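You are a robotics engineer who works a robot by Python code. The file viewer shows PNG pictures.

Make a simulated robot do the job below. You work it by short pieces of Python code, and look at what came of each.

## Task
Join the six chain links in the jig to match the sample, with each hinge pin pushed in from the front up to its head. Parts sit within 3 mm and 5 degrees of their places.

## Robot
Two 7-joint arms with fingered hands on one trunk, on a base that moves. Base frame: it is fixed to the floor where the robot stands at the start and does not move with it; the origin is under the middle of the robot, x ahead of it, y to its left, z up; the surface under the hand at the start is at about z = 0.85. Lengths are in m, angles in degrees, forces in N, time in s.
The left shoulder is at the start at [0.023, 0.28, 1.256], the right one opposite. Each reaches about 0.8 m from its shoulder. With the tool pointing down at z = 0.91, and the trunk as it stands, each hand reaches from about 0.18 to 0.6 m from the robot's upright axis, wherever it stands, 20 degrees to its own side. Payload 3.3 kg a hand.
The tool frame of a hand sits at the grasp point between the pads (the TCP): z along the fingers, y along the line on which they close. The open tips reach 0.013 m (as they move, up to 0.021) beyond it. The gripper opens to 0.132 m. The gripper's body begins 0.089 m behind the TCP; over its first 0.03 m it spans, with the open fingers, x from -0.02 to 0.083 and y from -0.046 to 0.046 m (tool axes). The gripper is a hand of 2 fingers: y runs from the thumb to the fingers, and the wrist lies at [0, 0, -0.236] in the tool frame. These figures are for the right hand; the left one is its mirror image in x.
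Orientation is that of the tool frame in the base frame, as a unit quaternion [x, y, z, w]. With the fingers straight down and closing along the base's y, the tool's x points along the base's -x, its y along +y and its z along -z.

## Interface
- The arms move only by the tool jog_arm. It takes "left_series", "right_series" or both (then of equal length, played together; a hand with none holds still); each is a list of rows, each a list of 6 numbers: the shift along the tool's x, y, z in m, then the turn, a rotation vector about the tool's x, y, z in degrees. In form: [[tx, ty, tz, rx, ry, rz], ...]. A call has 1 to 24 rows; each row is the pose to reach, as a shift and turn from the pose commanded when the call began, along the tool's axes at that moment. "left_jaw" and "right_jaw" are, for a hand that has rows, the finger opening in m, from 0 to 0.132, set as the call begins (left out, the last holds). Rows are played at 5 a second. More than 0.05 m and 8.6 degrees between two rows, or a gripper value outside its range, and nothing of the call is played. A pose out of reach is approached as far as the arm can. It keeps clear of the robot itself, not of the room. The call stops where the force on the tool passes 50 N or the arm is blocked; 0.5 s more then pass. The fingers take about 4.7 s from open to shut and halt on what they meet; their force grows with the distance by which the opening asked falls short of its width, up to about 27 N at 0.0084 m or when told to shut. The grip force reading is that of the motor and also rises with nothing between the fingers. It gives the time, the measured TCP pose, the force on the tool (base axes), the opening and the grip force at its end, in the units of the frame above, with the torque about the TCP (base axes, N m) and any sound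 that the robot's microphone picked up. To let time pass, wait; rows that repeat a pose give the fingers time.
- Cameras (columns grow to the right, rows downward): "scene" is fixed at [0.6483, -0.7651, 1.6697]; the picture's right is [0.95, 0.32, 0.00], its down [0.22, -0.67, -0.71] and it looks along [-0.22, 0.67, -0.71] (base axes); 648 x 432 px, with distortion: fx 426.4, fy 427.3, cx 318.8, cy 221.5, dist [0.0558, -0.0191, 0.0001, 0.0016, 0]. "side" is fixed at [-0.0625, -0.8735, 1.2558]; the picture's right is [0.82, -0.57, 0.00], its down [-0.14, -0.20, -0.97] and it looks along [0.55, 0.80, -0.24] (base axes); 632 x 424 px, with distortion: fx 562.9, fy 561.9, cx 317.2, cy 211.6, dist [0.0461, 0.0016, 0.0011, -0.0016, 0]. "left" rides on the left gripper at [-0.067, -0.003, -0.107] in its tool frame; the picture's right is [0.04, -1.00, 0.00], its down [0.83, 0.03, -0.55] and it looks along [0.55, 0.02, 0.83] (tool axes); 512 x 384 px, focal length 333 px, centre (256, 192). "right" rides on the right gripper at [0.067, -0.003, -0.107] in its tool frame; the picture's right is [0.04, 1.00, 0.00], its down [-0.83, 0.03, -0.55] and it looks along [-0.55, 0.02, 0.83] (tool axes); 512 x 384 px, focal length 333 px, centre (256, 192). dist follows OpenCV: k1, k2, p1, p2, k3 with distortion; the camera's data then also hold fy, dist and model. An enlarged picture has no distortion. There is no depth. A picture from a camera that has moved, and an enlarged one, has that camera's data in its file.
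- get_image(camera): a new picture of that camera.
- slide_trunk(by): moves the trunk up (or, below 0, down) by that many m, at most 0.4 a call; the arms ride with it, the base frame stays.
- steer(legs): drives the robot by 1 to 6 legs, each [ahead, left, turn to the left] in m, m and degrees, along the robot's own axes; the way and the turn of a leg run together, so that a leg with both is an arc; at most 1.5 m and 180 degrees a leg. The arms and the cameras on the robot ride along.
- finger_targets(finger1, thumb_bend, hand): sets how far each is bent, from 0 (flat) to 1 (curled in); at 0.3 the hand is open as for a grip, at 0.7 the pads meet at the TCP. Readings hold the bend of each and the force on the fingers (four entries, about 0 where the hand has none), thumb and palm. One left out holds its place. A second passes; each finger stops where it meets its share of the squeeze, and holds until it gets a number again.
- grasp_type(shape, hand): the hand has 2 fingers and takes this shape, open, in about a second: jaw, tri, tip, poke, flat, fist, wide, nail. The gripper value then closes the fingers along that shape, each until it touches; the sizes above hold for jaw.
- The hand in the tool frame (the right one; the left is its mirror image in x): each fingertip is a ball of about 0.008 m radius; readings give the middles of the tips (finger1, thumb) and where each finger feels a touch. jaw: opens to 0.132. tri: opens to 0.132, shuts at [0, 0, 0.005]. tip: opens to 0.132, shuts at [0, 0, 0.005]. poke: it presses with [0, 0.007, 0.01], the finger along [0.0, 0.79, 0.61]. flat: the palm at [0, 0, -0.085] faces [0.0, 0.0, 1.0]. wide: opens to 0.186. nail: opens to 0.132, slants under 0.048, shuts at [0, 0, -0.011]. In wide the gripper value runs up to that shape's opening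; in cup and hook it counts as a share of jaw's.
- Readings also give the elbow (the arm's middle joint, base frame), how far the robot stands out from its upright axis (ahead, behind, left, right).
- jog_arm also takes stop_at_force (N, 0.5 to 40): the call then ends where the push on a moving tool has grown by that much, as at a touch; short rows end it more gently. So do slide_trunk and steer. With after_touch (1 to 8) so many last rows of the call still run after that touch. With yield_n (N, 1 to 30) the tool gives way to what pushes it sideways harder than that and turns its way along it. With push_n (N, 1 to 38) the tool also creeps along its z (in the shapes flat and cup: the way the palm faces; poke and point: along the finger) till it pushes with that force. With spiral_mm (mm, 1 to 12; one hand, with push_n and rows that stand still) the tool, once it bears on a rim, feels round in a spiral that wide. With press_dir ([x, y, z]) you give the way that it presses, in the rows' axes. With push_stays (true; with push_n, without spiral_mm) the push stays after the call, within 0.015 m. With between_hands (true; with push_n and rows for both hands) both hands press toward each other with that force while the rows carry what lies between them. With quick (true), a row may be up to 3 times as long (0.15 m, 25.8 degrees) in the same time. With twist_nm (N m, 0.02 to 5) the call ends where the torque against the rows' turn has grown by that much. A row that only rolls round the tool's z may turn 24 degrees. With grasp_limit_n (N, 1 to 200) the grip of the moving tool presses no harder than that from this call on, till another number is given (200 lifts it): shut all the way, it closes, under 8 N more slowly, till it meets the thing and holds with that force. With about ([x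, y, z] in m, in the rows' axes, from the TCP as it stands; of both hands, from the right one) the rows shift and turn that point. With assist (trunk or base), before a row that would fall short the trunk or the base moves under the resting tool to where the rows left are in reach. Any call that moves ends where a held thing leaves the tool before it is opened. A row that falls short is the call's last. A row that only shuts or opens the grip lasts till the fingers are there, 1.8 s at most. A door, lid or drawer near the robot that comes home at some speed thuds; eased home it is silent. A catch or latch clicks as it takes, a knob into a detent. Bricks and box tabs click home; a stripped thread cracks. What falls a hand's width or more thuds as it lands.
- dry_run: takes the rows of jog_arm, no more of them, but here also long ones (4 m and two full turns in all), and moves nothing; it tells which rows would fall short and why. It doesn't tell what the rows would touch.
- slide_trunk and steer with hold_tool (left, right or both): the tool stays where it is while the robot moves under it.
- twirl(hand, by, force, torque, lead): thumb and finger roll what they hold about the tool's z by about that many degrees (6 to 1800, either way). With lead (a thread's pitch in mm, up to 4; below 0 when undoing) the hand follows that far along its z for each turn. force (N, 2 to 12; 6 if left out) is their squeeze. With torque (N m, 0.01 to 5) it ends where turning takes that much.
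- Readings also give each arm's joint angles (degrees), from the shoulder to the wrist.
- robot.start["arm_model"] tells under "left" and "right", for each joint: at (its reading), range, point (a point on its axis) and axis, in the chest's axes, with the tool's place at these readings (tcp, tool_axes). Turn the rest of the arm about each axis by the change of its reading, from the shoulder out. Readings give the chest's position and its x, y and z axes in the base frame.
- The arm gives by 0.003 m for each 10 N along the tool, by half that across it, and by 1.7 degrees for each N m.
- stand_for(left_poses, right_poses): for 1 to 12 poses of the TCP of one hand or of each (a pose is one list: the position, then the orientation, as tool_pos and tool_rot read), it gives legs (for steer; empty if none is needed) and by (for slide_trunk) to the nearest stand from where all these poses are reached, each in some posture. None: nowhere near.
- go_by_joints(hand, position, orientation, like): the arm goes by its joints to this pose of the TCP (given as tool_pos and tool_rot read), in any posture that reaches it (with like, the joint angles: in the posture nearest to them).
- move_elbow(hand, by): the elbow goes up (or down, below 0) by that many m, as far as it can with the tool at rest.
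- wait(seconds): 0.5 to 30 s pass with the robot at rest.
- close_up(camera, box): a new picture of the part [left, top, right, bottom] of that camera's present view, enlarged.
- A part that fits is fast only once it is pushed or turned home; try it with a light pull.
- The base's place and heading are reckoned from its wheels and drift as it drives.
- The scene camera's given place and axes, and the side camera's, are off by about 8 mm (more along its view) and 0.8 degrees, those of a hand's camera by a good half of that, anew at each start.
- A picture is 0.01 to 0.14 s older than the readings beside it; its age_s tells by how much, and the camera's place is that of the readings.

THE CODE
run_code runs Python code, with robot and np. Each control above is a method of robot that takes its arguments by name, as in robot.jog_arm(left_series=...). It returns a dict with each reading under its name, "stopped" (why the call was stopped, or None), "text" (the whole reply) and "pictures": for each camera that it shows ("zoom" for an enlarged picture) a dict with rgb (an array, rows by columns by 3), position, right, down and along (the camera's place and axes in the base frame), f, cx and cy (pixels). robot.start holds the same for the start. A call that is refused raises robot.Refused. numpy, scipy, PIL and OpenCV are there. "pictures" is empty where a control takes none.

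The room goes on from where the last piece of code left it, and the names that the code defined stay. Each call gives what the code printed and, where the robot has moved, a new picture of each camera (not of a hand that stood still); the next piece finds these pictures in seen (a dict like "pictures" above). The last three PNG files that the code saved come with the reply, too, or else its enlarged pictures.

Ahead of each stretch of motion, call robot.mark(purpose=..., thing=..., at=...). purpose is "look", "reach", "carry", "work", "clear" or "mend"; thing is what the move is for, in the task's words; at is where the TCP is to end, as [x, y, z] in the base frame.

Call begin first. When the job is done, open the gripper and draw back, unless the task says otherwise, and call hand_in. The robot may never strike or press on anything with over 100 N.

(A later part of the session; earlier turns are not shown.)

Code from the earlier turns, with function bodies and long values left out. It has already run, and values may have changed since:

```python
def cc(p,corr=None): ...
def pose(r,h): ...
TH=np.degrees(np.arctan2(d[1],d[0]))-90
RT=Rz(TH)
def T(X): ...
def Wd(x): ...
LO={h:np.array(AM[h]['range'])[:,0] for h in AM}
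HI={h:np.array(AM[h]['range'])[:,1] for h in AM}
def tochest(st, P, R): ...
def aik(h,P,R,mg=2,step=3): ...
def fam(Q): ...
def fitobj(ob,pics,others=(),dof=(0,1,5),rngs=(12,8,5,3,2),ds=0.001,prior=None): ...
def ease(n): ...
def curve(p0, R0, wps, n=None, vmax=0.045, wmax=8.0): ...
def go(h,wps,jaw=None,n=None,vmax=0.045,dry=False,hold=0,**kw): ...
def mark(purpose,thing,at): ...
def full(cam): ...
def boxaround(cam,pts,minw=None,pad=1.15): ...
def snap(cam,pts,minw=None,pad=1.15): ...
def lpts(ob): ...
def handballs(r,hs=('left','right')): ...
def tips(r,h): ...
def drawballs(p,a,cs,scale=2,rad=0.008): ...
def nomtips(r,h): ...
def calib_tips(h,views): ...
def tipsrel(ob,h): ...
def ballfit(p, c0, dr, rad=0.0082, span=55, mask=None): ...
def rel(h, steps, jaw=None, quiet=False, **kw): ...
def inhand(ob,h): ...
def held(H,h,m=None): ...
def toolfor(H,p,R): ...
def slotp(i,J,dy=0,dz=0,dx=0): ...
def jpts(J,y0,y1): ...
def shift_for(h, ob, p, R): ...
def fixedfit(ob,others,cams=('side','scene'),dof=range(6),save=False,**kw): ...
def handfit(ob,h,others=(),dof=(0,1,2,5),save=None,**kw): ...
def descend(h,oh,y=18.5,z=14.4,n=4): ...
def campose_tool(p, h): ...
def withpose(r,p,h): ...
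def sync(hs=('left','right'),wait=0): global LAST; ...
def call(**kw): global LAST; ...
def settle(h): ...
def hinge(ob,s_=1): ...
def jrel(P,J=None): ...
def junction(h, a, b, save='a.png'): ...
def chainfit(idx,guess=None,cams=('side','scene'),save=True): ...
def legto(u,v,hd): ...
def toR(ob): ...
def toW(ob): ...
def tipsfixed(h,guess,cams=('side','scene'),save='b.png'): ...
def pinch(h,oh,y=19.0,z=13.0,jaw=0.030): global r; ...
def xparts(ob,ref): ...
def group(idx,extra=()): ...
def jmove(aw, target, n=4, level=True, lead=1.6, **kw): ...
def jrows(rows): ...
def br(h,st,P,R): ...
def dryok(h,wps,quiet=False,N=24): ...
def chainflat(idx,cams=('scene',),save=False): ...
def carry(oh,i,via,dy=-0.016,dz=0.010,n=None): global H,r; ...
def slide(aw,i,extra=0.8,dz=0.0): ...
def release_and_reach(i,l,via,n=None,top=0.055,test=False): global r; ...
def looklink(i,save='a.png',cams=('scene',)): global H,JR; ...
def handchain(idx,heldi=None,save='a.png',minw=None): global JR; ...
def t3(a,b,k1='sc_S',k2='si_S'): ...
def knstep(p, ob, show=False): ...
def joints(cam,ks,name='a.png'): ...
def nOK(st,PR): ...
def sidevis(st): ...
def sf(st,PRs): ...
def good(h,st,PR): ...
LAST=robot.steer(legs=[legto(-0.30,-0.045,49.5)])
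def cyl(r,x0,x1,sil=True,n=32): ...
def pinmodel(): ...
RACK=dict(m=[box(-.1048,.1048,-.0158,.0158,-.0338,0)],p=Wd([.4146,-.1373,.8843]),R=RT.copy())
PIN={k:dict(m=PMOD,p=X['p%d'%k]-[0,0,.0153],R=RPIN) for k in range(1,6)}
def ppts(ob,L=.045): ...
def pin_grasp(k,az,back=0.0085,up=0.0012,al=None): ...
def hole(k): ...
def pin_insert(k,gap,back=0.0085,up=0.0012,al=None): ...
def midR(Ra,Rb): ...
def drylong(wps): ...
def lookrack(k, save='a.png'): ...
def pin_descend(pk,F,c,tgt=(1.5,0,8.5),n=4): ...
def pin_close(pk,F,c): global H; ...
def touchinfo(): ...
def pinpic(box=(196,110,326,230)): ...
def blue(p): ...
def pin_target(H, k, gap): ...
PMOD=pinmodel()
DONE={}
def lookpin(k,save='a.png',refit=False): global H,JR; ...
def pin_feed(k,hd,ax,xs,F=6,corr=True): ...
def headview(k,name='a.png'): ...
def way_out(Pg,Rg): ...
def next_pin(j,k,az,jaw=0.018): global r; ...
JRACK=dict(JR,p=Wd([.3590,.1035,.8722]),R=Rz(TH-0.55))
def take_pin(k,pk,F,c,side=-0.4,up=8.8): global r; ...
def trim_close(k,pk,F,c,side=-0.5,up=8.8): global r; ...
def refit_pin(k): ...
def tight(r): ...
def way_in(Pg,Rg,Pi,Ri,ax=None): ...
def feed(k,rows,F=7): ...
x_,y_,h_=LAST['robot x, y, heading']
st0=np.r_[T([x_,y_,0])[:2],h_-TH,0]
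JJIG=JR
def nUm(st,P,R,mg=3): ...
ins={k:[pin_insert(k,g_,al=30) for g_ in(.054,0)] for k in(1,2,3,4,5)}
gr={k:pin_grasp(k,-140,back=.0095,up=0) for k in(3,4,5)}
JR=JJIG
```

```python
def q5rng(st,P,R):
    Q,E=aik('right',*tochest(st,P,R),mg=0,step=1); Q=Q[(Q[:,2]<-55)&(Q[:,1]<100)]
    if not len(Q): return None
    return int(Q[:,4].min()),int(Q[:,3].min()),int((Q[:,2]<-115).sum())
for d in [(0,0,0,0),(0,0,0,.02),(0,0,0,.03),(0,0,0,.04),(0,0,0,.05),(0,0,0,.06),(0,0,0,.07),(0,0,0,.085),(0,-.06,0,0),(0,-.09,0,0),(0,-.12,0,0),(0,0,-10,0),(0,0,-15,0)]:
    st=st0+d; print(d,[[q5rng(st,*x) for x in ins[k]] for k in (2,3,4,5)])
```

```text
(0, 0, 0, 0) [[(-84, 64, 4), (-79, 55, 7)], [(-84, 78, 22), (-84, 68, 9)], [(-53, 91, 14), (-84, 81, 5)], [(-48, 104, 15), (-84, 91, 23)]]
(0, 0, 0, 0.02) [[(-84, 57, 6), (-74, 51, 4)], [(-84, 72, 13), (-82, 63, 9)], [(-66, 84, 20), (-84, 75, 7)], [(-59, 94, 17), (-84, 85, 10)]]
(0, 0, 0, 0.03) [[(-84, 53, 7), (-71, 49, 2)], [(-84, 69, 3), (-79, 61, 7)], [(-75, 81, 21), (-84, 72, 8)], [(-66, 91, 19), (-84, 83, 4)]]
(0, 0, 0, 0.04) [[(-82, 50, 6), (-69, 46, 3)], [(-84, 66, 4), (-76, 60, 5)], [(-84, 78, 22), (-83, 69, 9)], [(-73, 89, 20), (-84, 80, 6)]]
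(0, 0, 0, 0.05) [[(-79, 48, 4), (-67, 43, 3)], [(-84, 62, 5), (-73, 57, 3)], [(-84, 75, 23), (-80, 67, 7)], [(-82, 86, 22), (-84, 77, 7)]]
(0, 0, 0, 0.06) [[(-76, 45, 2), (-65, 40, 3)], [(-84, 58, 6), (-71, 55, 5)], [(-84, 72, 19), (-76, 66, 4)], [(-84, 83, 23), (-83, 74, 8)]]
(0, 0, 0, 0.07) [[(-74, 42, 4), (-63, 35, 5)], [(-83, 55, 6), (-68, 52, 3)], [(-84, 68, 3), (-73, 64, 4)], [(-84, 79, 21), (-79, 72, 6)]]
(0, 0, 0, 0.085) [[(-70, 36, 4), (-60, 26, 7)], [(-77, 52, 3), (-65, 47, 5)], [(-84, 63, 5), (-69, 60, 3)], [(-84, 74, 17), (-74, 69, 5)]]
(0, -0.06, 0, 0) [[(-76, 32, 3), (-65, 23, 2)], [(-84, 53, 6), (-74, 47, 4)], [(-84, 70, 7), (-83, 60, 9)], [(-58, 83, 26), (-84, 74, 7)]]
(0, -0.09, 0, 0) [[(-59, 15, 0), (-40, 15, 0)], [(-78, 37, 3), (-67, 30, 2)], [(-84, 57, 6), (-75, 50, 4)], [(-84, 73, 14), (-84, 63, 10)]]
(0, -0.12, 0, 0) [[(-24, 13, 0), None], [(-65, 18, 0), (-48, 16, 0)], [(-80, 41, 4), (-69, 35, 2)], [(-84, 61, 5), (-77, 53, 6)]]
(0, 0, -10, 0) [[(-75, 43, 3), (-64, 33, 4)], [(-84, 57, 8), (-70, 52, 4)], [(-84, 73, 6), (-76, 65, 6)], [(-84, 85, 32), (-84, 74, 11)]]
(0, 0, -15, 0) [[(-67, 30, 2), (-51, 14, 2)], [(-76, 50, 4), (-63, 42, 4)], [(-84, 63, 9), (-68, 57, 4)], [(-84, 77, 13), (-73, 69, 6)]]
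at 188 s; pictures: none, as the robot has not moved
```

```python
for dz in (0.05,.06,.07,.085,.1,.11,.12,.13,.14,.15,.16):
    st=st0+(0,0,0,dz); print(dz,[[q5rng(st,*x) for x in ins[k]] for k in (3,4,5)])
for dz in (0,0.06,.1,.14):
    st=st0+(0,0,0,dz)
    for k in (3,4,5):
        Q,E=aik('right',*tochest(st,*gr[k]),mg=2,step=4); Q=Q[Q[:,2]<-55]; Q=Q[np.argsort(Q[:,1])]
        print(dz,k,len(Q),Q[0].round(0) if len(Q) else None,Q[len(Q)//2].round(0) if len(Q) else None)
```

```text
0.05 [[(-84, 62, 5), (-73, 57, 3)], [(-84, 75, 23), (-80, 67, 7)], [(-82, 86, 22), (-84, 77, 7)]]
0.06 [[(-84, 58, 6), (-71, 55, 5)], [(-84, 72, 19), (-76, 66, 4)], [(-84, 83, 23), (-83, 74, 8)]]
0.07 [[(-83, 55, 6), (-68, 52, 3)], [(-84, 68, 3), (-73, 64, 4)], [(-84, 79, 21), (-79, 72, 6)]]
0.085 [[(-77, 52, 3), (-65, 47, 5)], [(-84, 63, 5), (-69, 60, 3)], [(-84, 74, 17), (-74, 69, 5)]]
0.1 [[(-73, 47, 3), (-62, 41, 7)], [(-80, 58, 4), (-66, 55, 7)], [(-84, 68, 3), (-69, 65, 5)]]
0.11 [[(-70, 44, 3), (-60, 37, 9)], [(-77, 55, 5), (-63, 52, 7)], [(-84, 64, 5), (-67, 62, 8)]]
0.12 [[(-68, 39, 6), (-57, 32, 10)], [(-74, 52, 5), (-61, 48, 9)], [(-80, 62, 4), (-64, 60, 9)]]
0.13 [[(-65, 34, 7), (-54, 25, 11)], [(-71, 49, 6), (-59, 44, 11)], [(-76, 59, 4), (-62, 56, 12)]]
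0.14 [[(-62, 28, 9), (-49, 17, 11)], [(-68, 45, 7), (-57, 39, 14)], [(-73, 56, 6), (-60, 52, 15)]]
0.15 [[(-58, 21, 10), (-40, 16, 6)], [(-65, 41, 9), (-54, 34, 15)], [(-70, 53, 8), (-58, 48, 18)]]
0.16 [[(-51, 16, 9), (-28, 15, 0)], [(-62, 36, 12), (-51, 28, 17)], [(-67, 49, 11), (-55, 44, 20)]]
0 3 1 [ 116.   92. -135.   95.  -38.   -9.   10.] [ 116.   92. -135.   95.  -38.   -9.   10.]
0 4 2 [ 103.   85. -126.   81.  -34.   -0.    9.] [ 70.  86. -89.  81. -38.  -2.   6.]
0 5 6 [ 104.   74. -137.   65.  -26.   12.   13.] [  89.   77. -114.   63.  -34.   10.    5.]
0.06 3 3 [  97.   84. -137.   89.  -18.   -7.   14.] [ 27.  85. -58.  88. -26.  -9.   8.]
0.06 4 5 [  96.   76. -141.   75.  -14.    3.   18.] [ 43.  79. -70.  73. -30.  -1.   2.]
0.06 5 8 [  87.   68. -138.   57.  -10.   15.   22.] [ 55.  71. -77.  52. -34.   8.  -5.]
0.1 3 5 [  87.   77. -140.   83.   -6.   -6.   19.] [ 22.  79. -56.  82. -22.  -9.   4.]
0.1 4 7 [  85.   70. -144.   68.   -2.    5.   25.] [ 36.  74. -66.  66. -26.  -0.  -1.]
0.1 5 11 [ 43.  61. -56.  38. -38.   6. -21.] [ 50.  64. -75.  42. -30.  11.  -8.]
0.14 3 6 [  73.   71. -136.   74.    2.   -4.   23.] [  56.   74. -108.   74.   -6.   -5.   14.]
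0.14 4 9 [  72.   63. -141.   58.    6.    6.   31.] [ 34.  67. -67.  56. -22.   3.  -4.]
0.14 5 11 [ 49.  52. -79.  19. -26.  22. -11.] [ 51.  54. -92.  26. -18.  22.   2.]
at 188 s; pictures: none, as the robot has not moved
```

```python
p0,R0=pose(LAST,'right')
mark('clear','hinge pin',p0+Wd([-.010,0,.135]))
r=rel('right',jrows([[0,0,0],[0,0,0],[0,0,0],[-1.5,0,0.5]]),jaw=0.018)
assert LAST['right_grip_width']>0.0155 and max(LAST['right_finger forces'])<3
DONE[2]=dict(m=PMOD,p=hole(2),R=RT.copy())
r=rel('right',jrows([[-3,0,5],[-9,0,15]]))
r=robot.slide_trunk(by=0.12); print(r['stopped']); sync(('right',)); settle('right')
print(LAST['chest position'],LAST['chest axes'],LAST['right_joint angles'],LAST['trunk travel left (down, up)'])
JR=JRACK
Pg,Rg=pin_grasp(3,-140,back=.0095,up=0)
p0,R0=pose(LAST,'right'); a=Pg+[0,0,0.055]; m=(a+p0)/2
w=[(m,midR(Rg,R0)),(a,Rg),(Pg+[0,0,.02],Rg)]
print(dryok('right',w+[(Pg,Rg)]))
```

```text
right t 189.9 stop None T [329.7 142.6 887.4] F(T) [ 0.  -0.5  1.1] w 0.018 g 0.0 q [82.7, 0.2, -136.1, 59.1, -79.6, -36.8, -50.6] elb [0.104 0.024 1.193]
    ["right joints allow a turn about the tool's z of: [230.0, -120.0]"]
    moved [ 0.3 -0.5 -0.2] ff [0.0, 0.1, 0.0, 0.1, 0.2, 0.1] None tq [-0.02  0.03  0.  ]
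right t 190.9 stop None T [321.6 143.9 902.3] F(T) [-0.3  0.5 -0.4] w 0.0172 g 0.0 q [84.6, 0.1, -134.5, 62.6, -83.3, -36.7, -47.8] elb [0.106 0.028 1.204]
    ["right joints allow a turn about the tool's z of: [220.0, -130.0]"]
    moved [-8.   1.4 14.9] ff [0.0, 0.0, 0.0, 0.0, 0.1, 0.1] None tq [-0.01  0.01  0.03]
None
    settled 0 [ 320.6  143.4 1021. ] by [0. 0. 0.]
[-0.2585, -0.138, 1.2524] [[0.3318, 0.9432, -0.0169], [-0.9433, 0.3318, -0.0002], [0.0054, 0.0161, 0.9999]] [84.6, 0.1, -134.5, 62.6, -83.3, -36.7, -47.8] [-0.535, 0.226]
28 every row is in reach
True
at 193 s; pictures: scene, right, left, side
```

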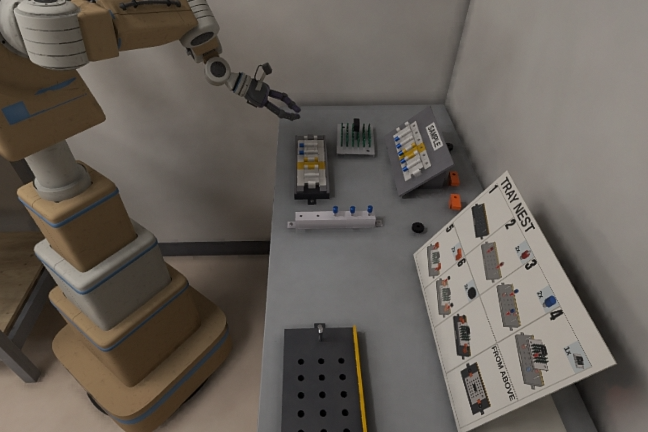

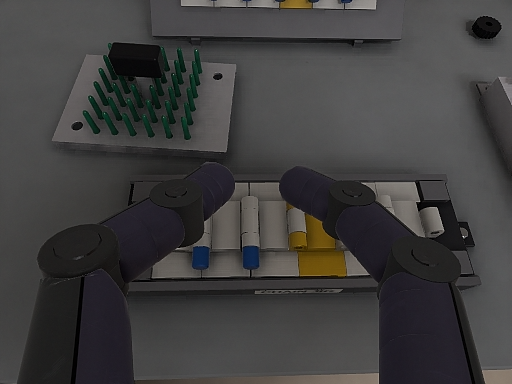

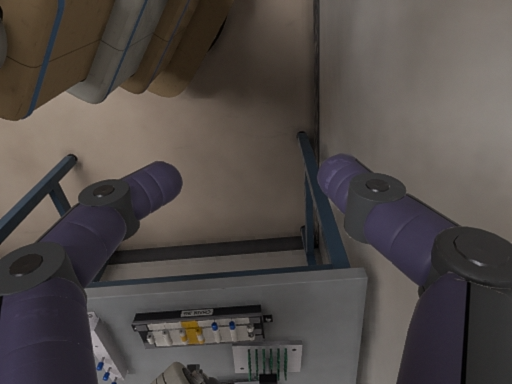

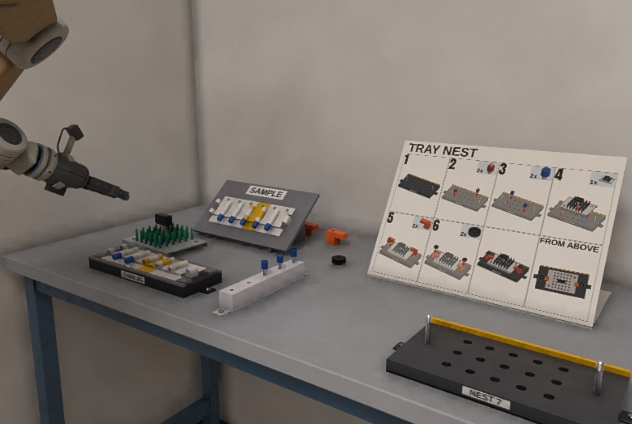

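```python
print(r['chest position'],r['chest axes'],r['right_joint angles'])
for k_,v_ in r.items():
    if k_ not in('pictures','right_tool_pos','right_tool_rot'): LAST[k_]=v_
```

```text
[-0.2609, -0.1387, 1.3733] [[0.3318, 0.9433, -0.0059], [-0.9433, 0.3318, -0.0003], [0.0016, 0.0057, 1.0]] [82.7, 1.1, -131.2, 61.0, -84.4, -39.4, -49.9]
at 193 s; pictures: none, as the robot has not moved
```

```python
chainflat([1,2,3],cams=('side','scene')); chainflat([4,5,6],cams=('side','scene'),save=True)
joints('scene',[1,2,3,4,5])
for k in PIN:
    ps=[cc(snap(c_,ppts(PIN[k],.016),minw=50)) for c_ in('side','scene')]
    o=fitobj(PIN[k],ps,[RACK]+[PIN[j] for j in PIN if j!=k],dof=(1,2,4,5),rngs=(18,12,8,6,4,3,2),ds=0.0005)
    print(k,(T(PIN[k]['p'])*1000).round(1),(T(o['p'])*1000).round(1),np.degrees(T(o['R'][:,0])[:2]).round(1),o['q'])
```

```text
1 rel(mm) [ 0.3  95.99 -0.15] rpy [ 0.    0.   -0.32] (792, 0.5)
2 rel(mm) [ 0.47 57.57 -0.15] rpy [0.   0.   0.41] (793, 0.51)
3 rel(mm) [ 0.32 19.6  -0.15] rpy [0.   0.   0.27] (809, 0.44)
4 rel(mm) [  0.02 -18.08  -0.15] rpy [ 0.    0.   -0.12] (854, 0.51)
5 rel(mm) [  0.08 -55.58  -0.15] rpy [ 0.    0.   -0.01] (828, 0.44)
6 rel(mm) [  0.25 -93.52  -0.15] rpy [ 0.    0.   -0.01] (843, 0.51)
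joint 1 [-0.04  0.25]
joint 2 [0.38 0.52]
joint 3 [0.17 0.  ]
joint 4 [-0.17 -0.4 ]
joint 5 [-0.06 -0.55]
3 [ 414.7 -137.1  897.8] [ 414.7 -137.1  897.8] [0.2 0.2] (517, 0.4)
4 [ 459.4 -138.2  897.9] [ 459.4 -138.2  897.9] [0.7 1.8] (522, 0.27)
5 [ 504.8 -136.8  897.7] [ 504.8 -136.8  897.7] [0.4 0.4] (526, 0.26)
at 193 s; pictures: f.png, a.png
```

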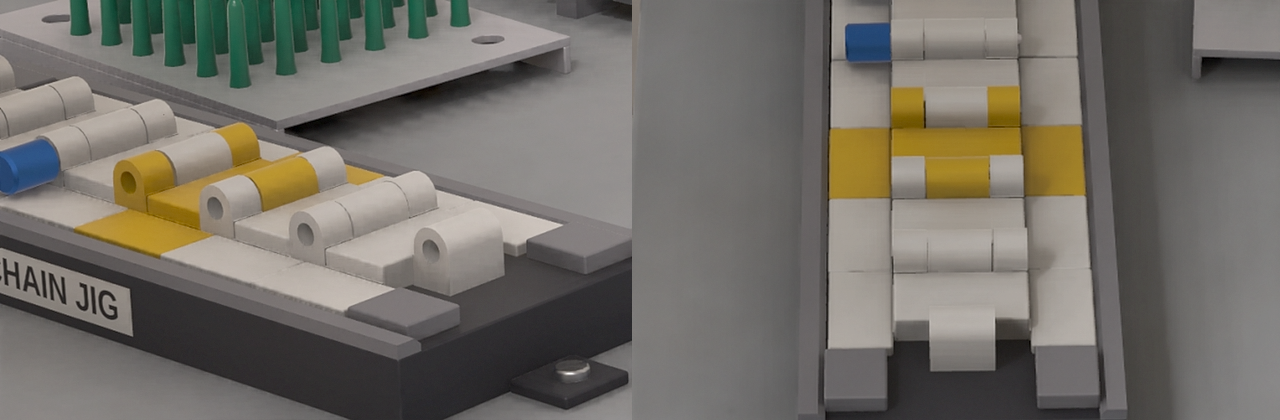

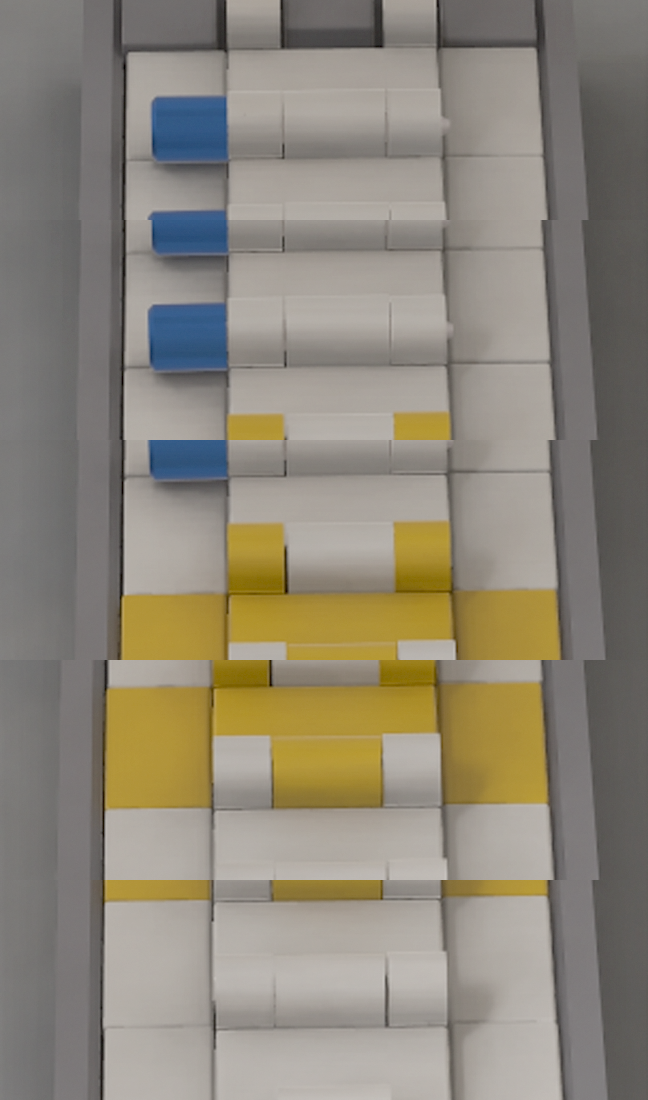

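```python
for j in DONE: DONE[j]=dict(m=PMOD,p=hole(j),R=RT.copy())
w=[(m,midR(Rg,R0)),(a,Rg),(Pg+[0,0,.022],Rg)]
assert dryok('right',w+[(Pg,Rg)])
mark('reach','hinge pin',Pg)
path=curve(p0,R0,w); print(len(path))
r=go('right',w,jaw=0.025); settle('right')
pk,F,c=lookrack(3)
```

```text
28 every row is in reach
28
right t 200.1 stop None T [ 413.  -144.6  935.7] F(T) [ 0.6 -0.7 -0.1] w 0.0259 g 0.1 q [73.0, 82.5, -120.1, 86.4, -11.6, -8.2, 13.5] elb [ 0.185 -0.346  1.345]
    ["right joints allow a turn about the tool's z of: [160.0, -190.0]"]
    err mm [-1.4 -0.9  2.1] deg [ 0.03 -0.2  -0.13]
    settled 1 [ 412.1 -143.6  934.4] by [-0.9  1.  -1.3]
rack T(mm) [ 417.29 -142.07  884.38] rpy [ 0.    0.   -0.78] (777, 0.47) expected T(mm) [ 416.44 -142.26  884.4 ] rpy [ 0.    0.   -0.55] None
tips (side,close,up) [[  2.57  22.16  32.4 ]
 [  2.69 -18.64  32.59]]
at 200 s; pictures: scene, right, side, a.png
```

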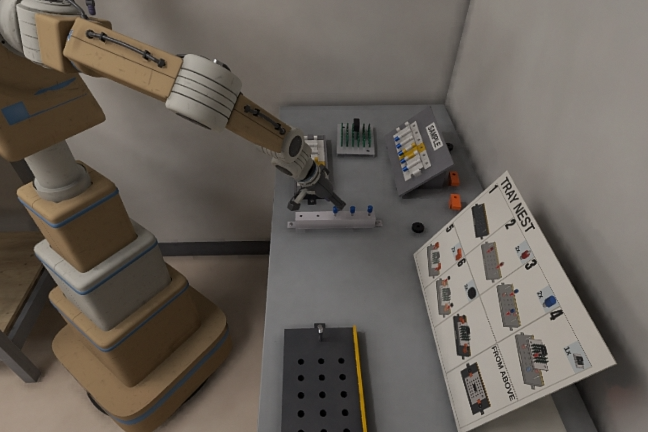

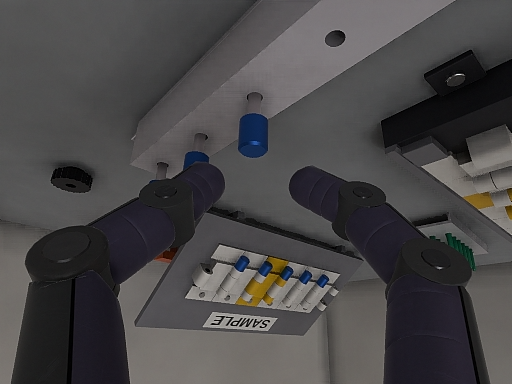

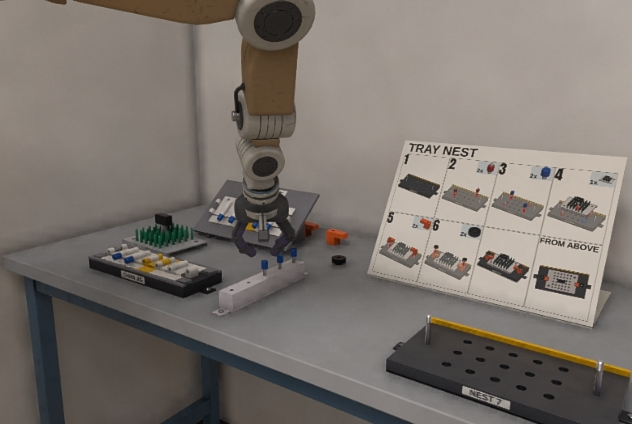

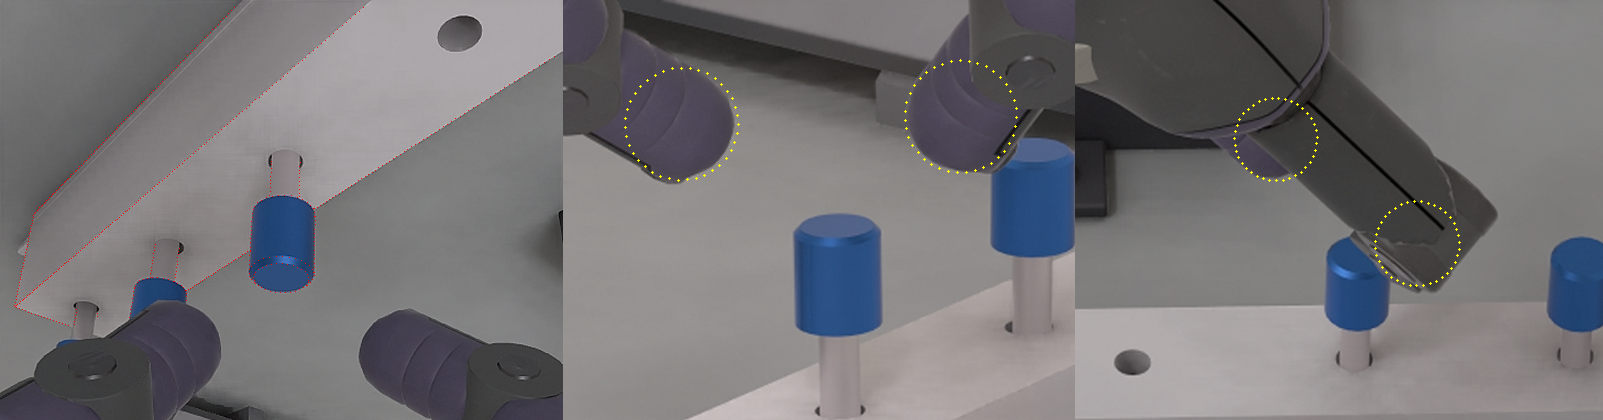

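```python
pin_descend(pk,F,c,tgt=(0.4,0,9.6))
pk,F,c=lookrack(3)
```

```text
right t 201.4 stop None T [ 414.5 -145.6  913.4] F(T) [ 0.3  0.6 -1.5] w 0.0259 g 0.0 q [68.5, 78.7, -121.2, 81.5, -6.5, -6.6, 15.2] elb [ 0.194 -0.336  1.332]
    ["right joints allow a turn about the tool's z of: [160.0, -190.0]"]
    moved [  2.4  -2.  -21. ] ff [0.0, 0.0, 0.0, 0.0, 0.0, 0.0] None tq [-0.   -0.01  0.02]
    settled 1 [ 414.1 -144.5  912.7] by [-0.4  1.1 -0.7]
rack T(mm) [ 417.13 -141.47  884.55] rpy [ 0.    0.   -0.48] (495, 0.26) expected T(mm) [ 416.44 -142.26  884.4 ] rpy [ 0.    0.   -0.55] None
tips (side,close,up) [[  1.86  19.75  10.49]
 [  1.98 -21.05  10.67]]
at 201 s; pictures: scene, right, side, a.png
```

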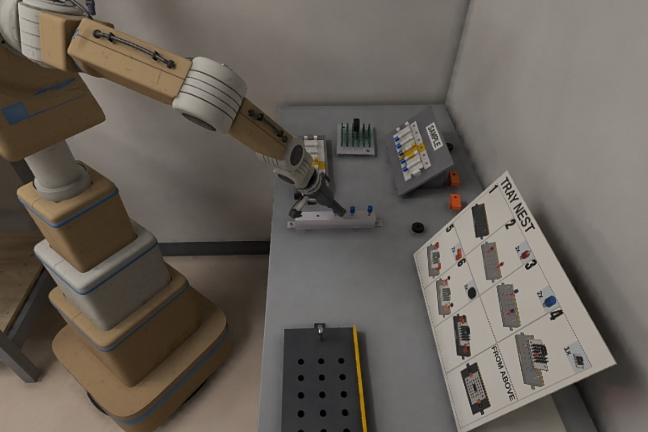

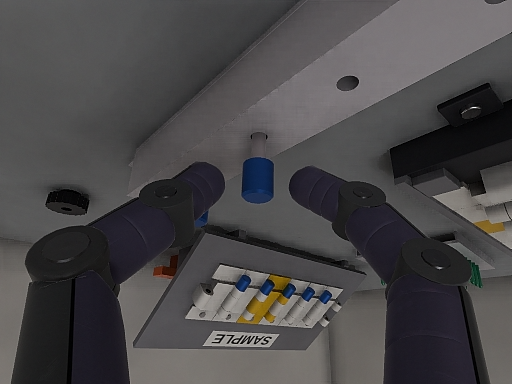

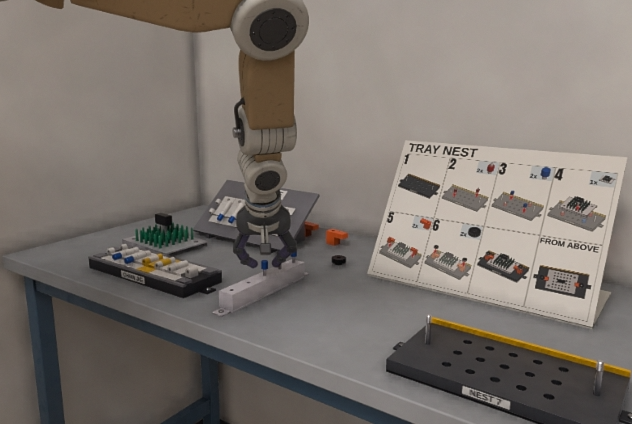

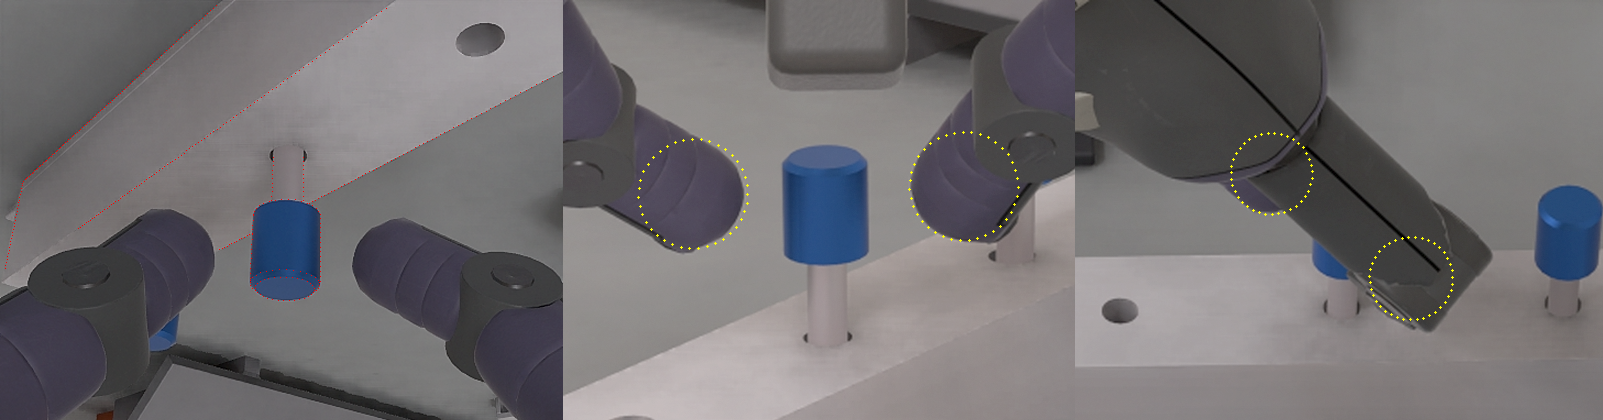

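```python
pk,F,c=trim_close(3,pk,F,c,side=0.6,up=9.7)
print(LAST['right_grip_width'],LAST['right_finger forces'])
```

```text
error [-1.27  0.6  -0.88]
right t 202.1 stop None T [ 415.3 -143.3  911.6] F(T) [-0.6  1.  -0.2] w 0.0195 g 0.0 q [68.3, 78.4, -121.1, 81.2, -6.4, -6.6, 15.4] elb [ 0.193 -0.335  1.331]
    ["right joints allow a turn about the tool's z of: [160.0, -190.0]"]
    moved [ 1.2  1.2 -1.1] ff [0.1, 0.0, 0.0, 0.1, 0.1, 0.0] None tq [ 0.    0.01 -0.03]
    settled 1 [ 414.6 -143.6  911.5] by [-0.6 -0.2 -0.1]
rack T(mm) [ 417.98 -141.59  884.28] rpy [ 0.    0.   -0.72] (482, 0.29) expected T(mm) [ 416.44 -142.26  884.4 ] rpy [ 0.    0.   -0.55] None
tips (side,close,up) [[  1.45  16.23   9.66]
 [  1.48 -15.37   9.72]]
error [-0.81 -0.47  0.01]
NOT CLOSED
0.0195 [0.1, 0.0, 0.0, 0.1, 0.1, 0.0]
at 202 s; pictures: scene, right, side, a.png
```

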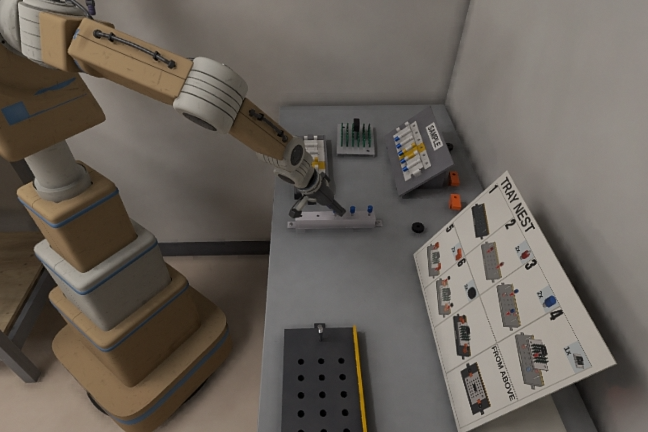

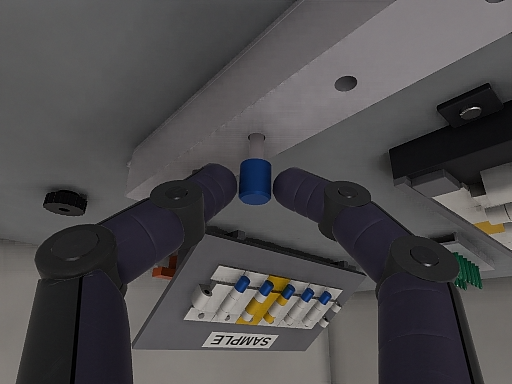

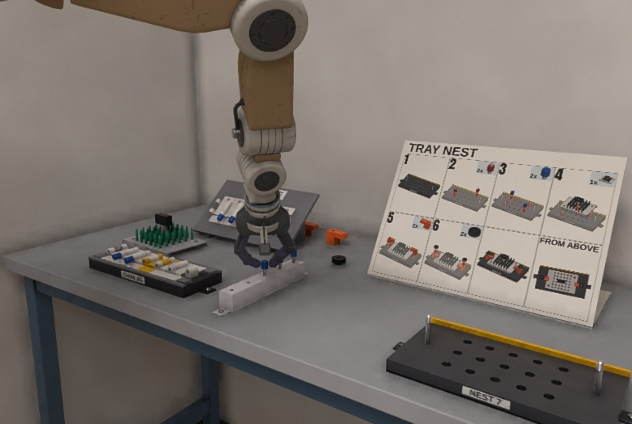

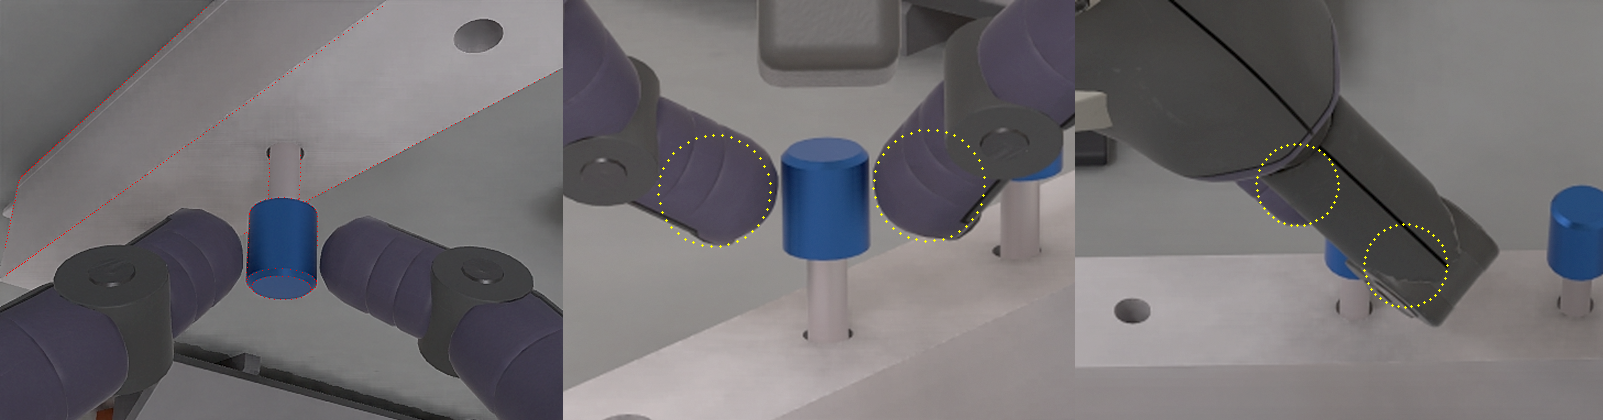

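```python
r=rel('right',[[0,0,0]]*4,jaw=0.006); settle('right'); touchinfo()
refit_pin(3)
pk,F,c=lookrack(3)
H=inhand(pk,'right'); print((H[0]*1000).round(1),H[1][:,0].round(3),np.degrees(np.arccos(H[1][2,0])))
```

```text
right t 203.4 stop None T [ 415.3 -143.3  911.6] F(T) [-0.4  1.2 -0.1] w 0.011 g 16.0 q [68.4, 78.4, -121.2, 81.2, -6.4, -6.6, 15.4] elb [ 0.193 -0.335  1.331]
    ["right joints allow a turn about the tool's z of: [160.0, -190.0]"]
    moved [0.6 0.2 0.1] ff [12.1, 0.1, 0.1, 0.1, 12.6, 0.1] [[-0.0016, 0.006, 0.0052], [-0.0012, -0.0062, 0.0048]] tq [-0.03  0.02 -0.04]
    settled 1 [ 414.6 -143.7  911.5] by [-0.6 -0.3 -0.1]
tips [[0.0001, 0.0113, 0.0045], [-0.0001, -0.0122, 0.0042]] touch-ball (x,z) [-1.4  0.6] side -1.53
pin [ 415.539  -135.6439  897.7872] [ 1.6449 -1.3454] (198, 0.62) T(mm) [ 418.42 -141.69  884.25] rpy [ 0.    0.   -0.62] (616, 0.27)
rack T(mm) [ 417.7  -141.82  884.53] rpy [ 0.    0.   -0.61] (379, 0.39) expected T(mm) [ 416.44 -142.26  884.4 ] rpy [ 0.    0.   -0.55] None
tips (side,close,up) [[  2.77  11.57   9.41]
 [  2.8  -11.93   9.45]]
[ 2.7  0.2 14.3] [ 0.526 -0.035  0.85 ] 31.839444015903492
at 203 s; pictures: scene, right, side, a.png
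```

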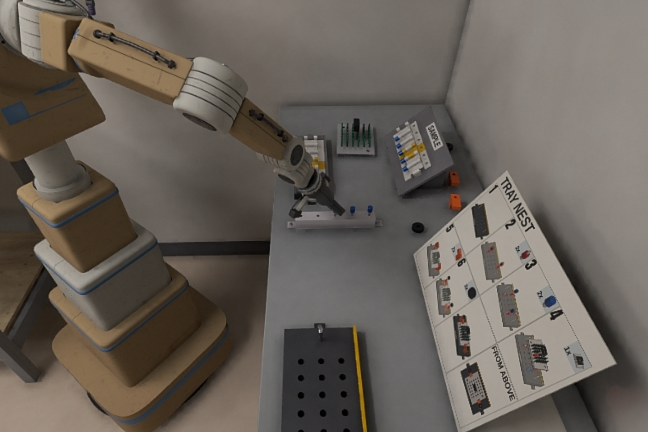

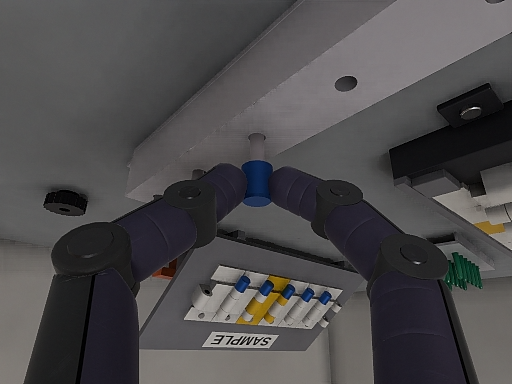

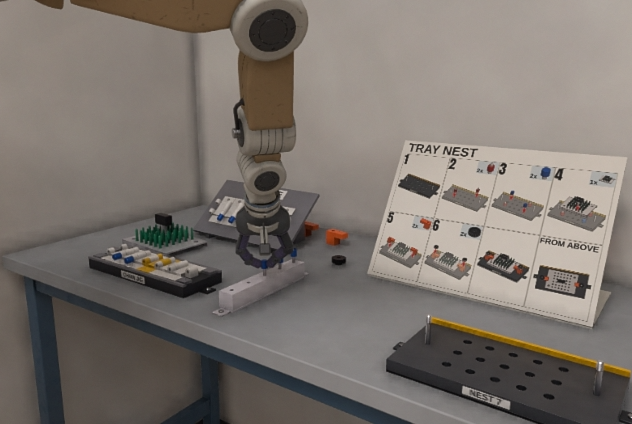

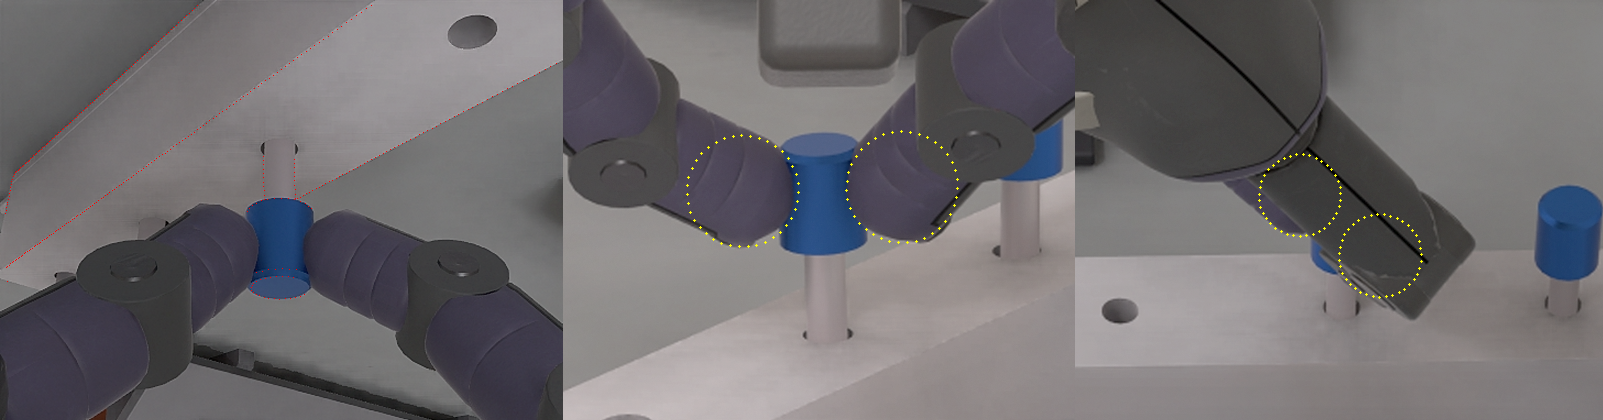

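```python
PIN3_keep=PIN.pop(3)
JR=JJIG
H=(H[0]+np.array([0.5,0,-0.7])/1000,H[1])
Pi,Ri=pin_target(H,3,.053); p0,R0=pose(LAST,'right')
w=way_in(p0,R0,Pi,Ri,pk['R'][:,0])
assert dryok('right',w+[pin_target(H,3,-.012)])
mark('carry','hinge pin',Pi)
r=go('right',w); settle('right'); touchinfo()
g,hd,ax=lookpin(3)
```

```text
31 every row is in reach
right t 210.8 stop None T [276.  106.3 888.4] F(T) [-0.3  0.5  0.1] w 0.011 g 15.9 q [61.1, -1.7, -128.1, 43.2, -71.1, -50.6, -58.2] elb [0.066 0.001 1.216]
    ["right joints allow a turn about the tool's z of: [360.0, -120.0]"]
    err mm [ 0.7  0.5 -0.4] deg [-0.36  0.02 -0.12]
    settled 1 [276.2 104.3 888.2] by [ 0.2 -2.1 -0.2]
tips [[0.0001, 0.0113, 0.0045], [-0.0001, -0.0122, 0.0042]] touch-ball (x,z) [-1.   0.8] side -1.31
jig T(mm) [361.56 101.74 871.98] rpy [ 0.45  0.56 -0.28] (3085, 0.61)
head [-51.31   0.35  -0.19] tip [-7.33 -0.89  0.22] yaw,pitch [-1.62  0.53] (665, 0.27) ball z [13.3 13. ] alpha 31.8 inhand [ 3.2  0.1 13.3]
at 211 s; pictures: scene, right, side, a.png
```

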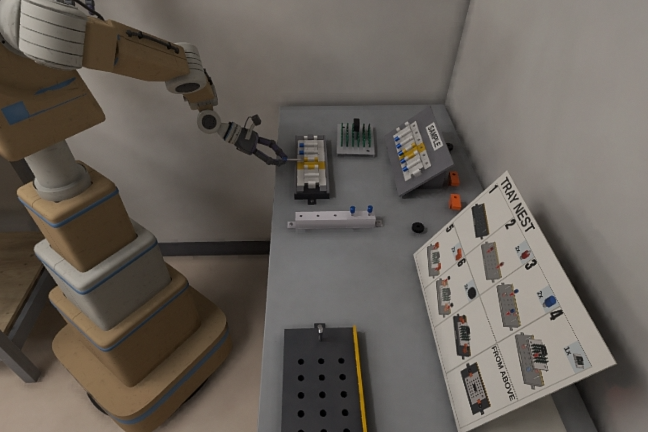

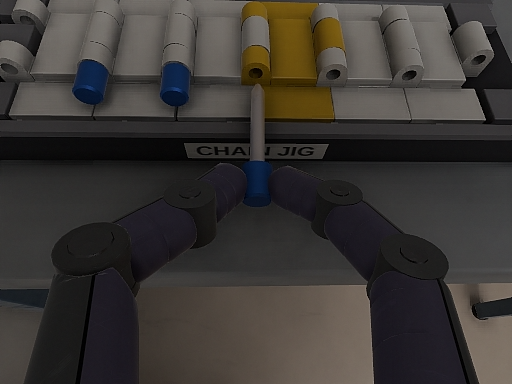

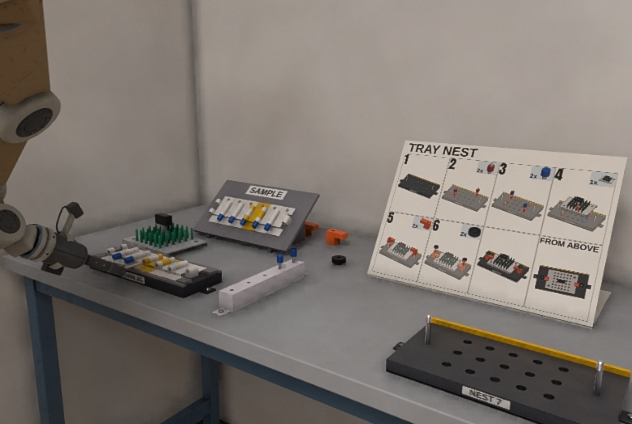

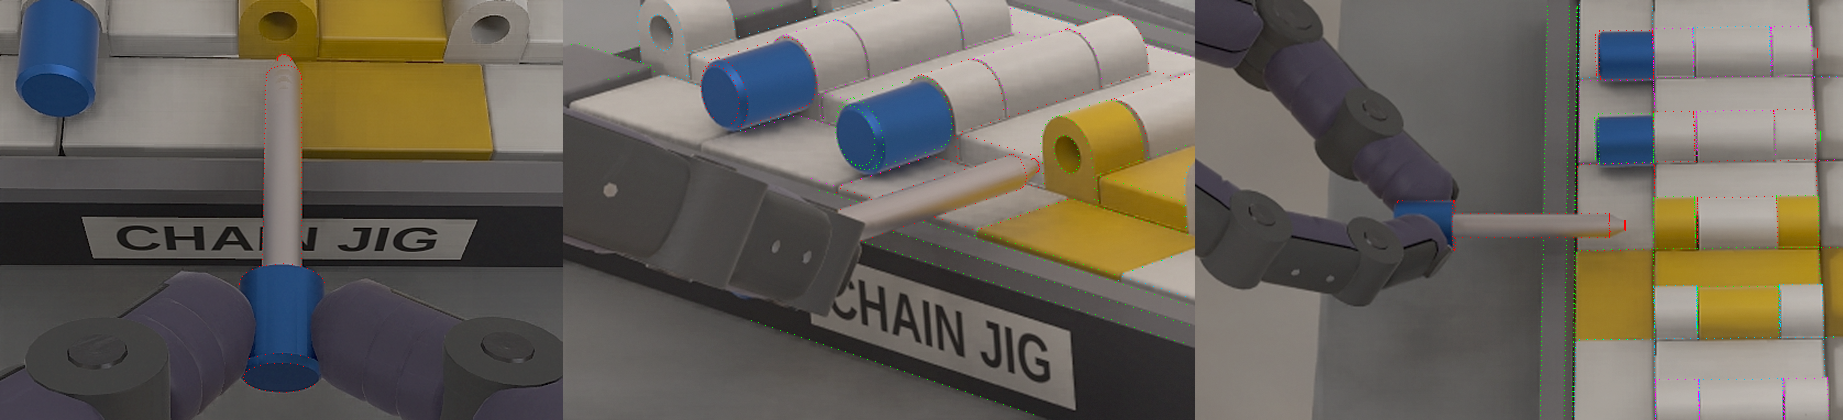

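```python
mark('work','hinge pin',pin_target(H,3,0)[0])
r=feed(3,[[3,.2,0],[7,.3,0],[11,.3,0],[15,.2,0],[19,0,0],[24,-.2,0],[29,-.4,0],[34,-.6,0],[39,-.8,0],[44,-.9,0],[48,-.9,0],[51,-.9,0],[53,-.9,0],[55,-.9,0]],F=8)
g,hd,ax=lookpin(3)
headview(3,'b.png')
```

```text
right t 213.1 stop stopped in row 9 (right hand): the force on the tool changed by as much as was asked; the commanded pose now lies on the row's line, as far along as the tool got T [305.3 105.3 887.2] F(T) [1.6 0.7 3.2] w 0.0113 g 17.4 q [61.3, 1.5, -126.7, 41.1, -64.1, -51.0, -66.5] elb [ 0.078 -0.008  1.215]
    ["right joints allow a turn about the tool's z of: [360.0, -110.0]", "stopped in row 9 (right hand): the force on the tool changed by as much as was asked; the commanded pose now lies on the row's line, as far along as the tool got"]
    moved [29.1  1.  -1. ] ff [14.1, 0.0, 0.1, 0.1, 17.4, 0.1] [[-0.001, 0.0058, 0.0051], [-0.0005, -0.006, 0.0061]] tq [ 0.03 -0.02 -0.03]
    settled 1 [304.6 104.3 886.3] by [-0.7 -1.  -0.9]
tips [[0.0001, 0.0113, 0.0045], [0.0003, -0.0124, 0.0028]] touch-ball (x,z) [-1.  2.] side -1.84
jig T(mm) [360.89 102.03 871.94] rpy [ 0.37 -0.08 -0.38] (2795, 0.53)
head [-22.61   0.16  -0.7 ] tip [21.38 -0.48 -0.42] yaw,pitch [-0.84  0.37] (447, 0.31) ball z [12.2 13.1] alpha 32.1 inhand [ 3.5  0.2 12.6]
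at 213 s; pictures: scene, right, side, a.png, b.png
```

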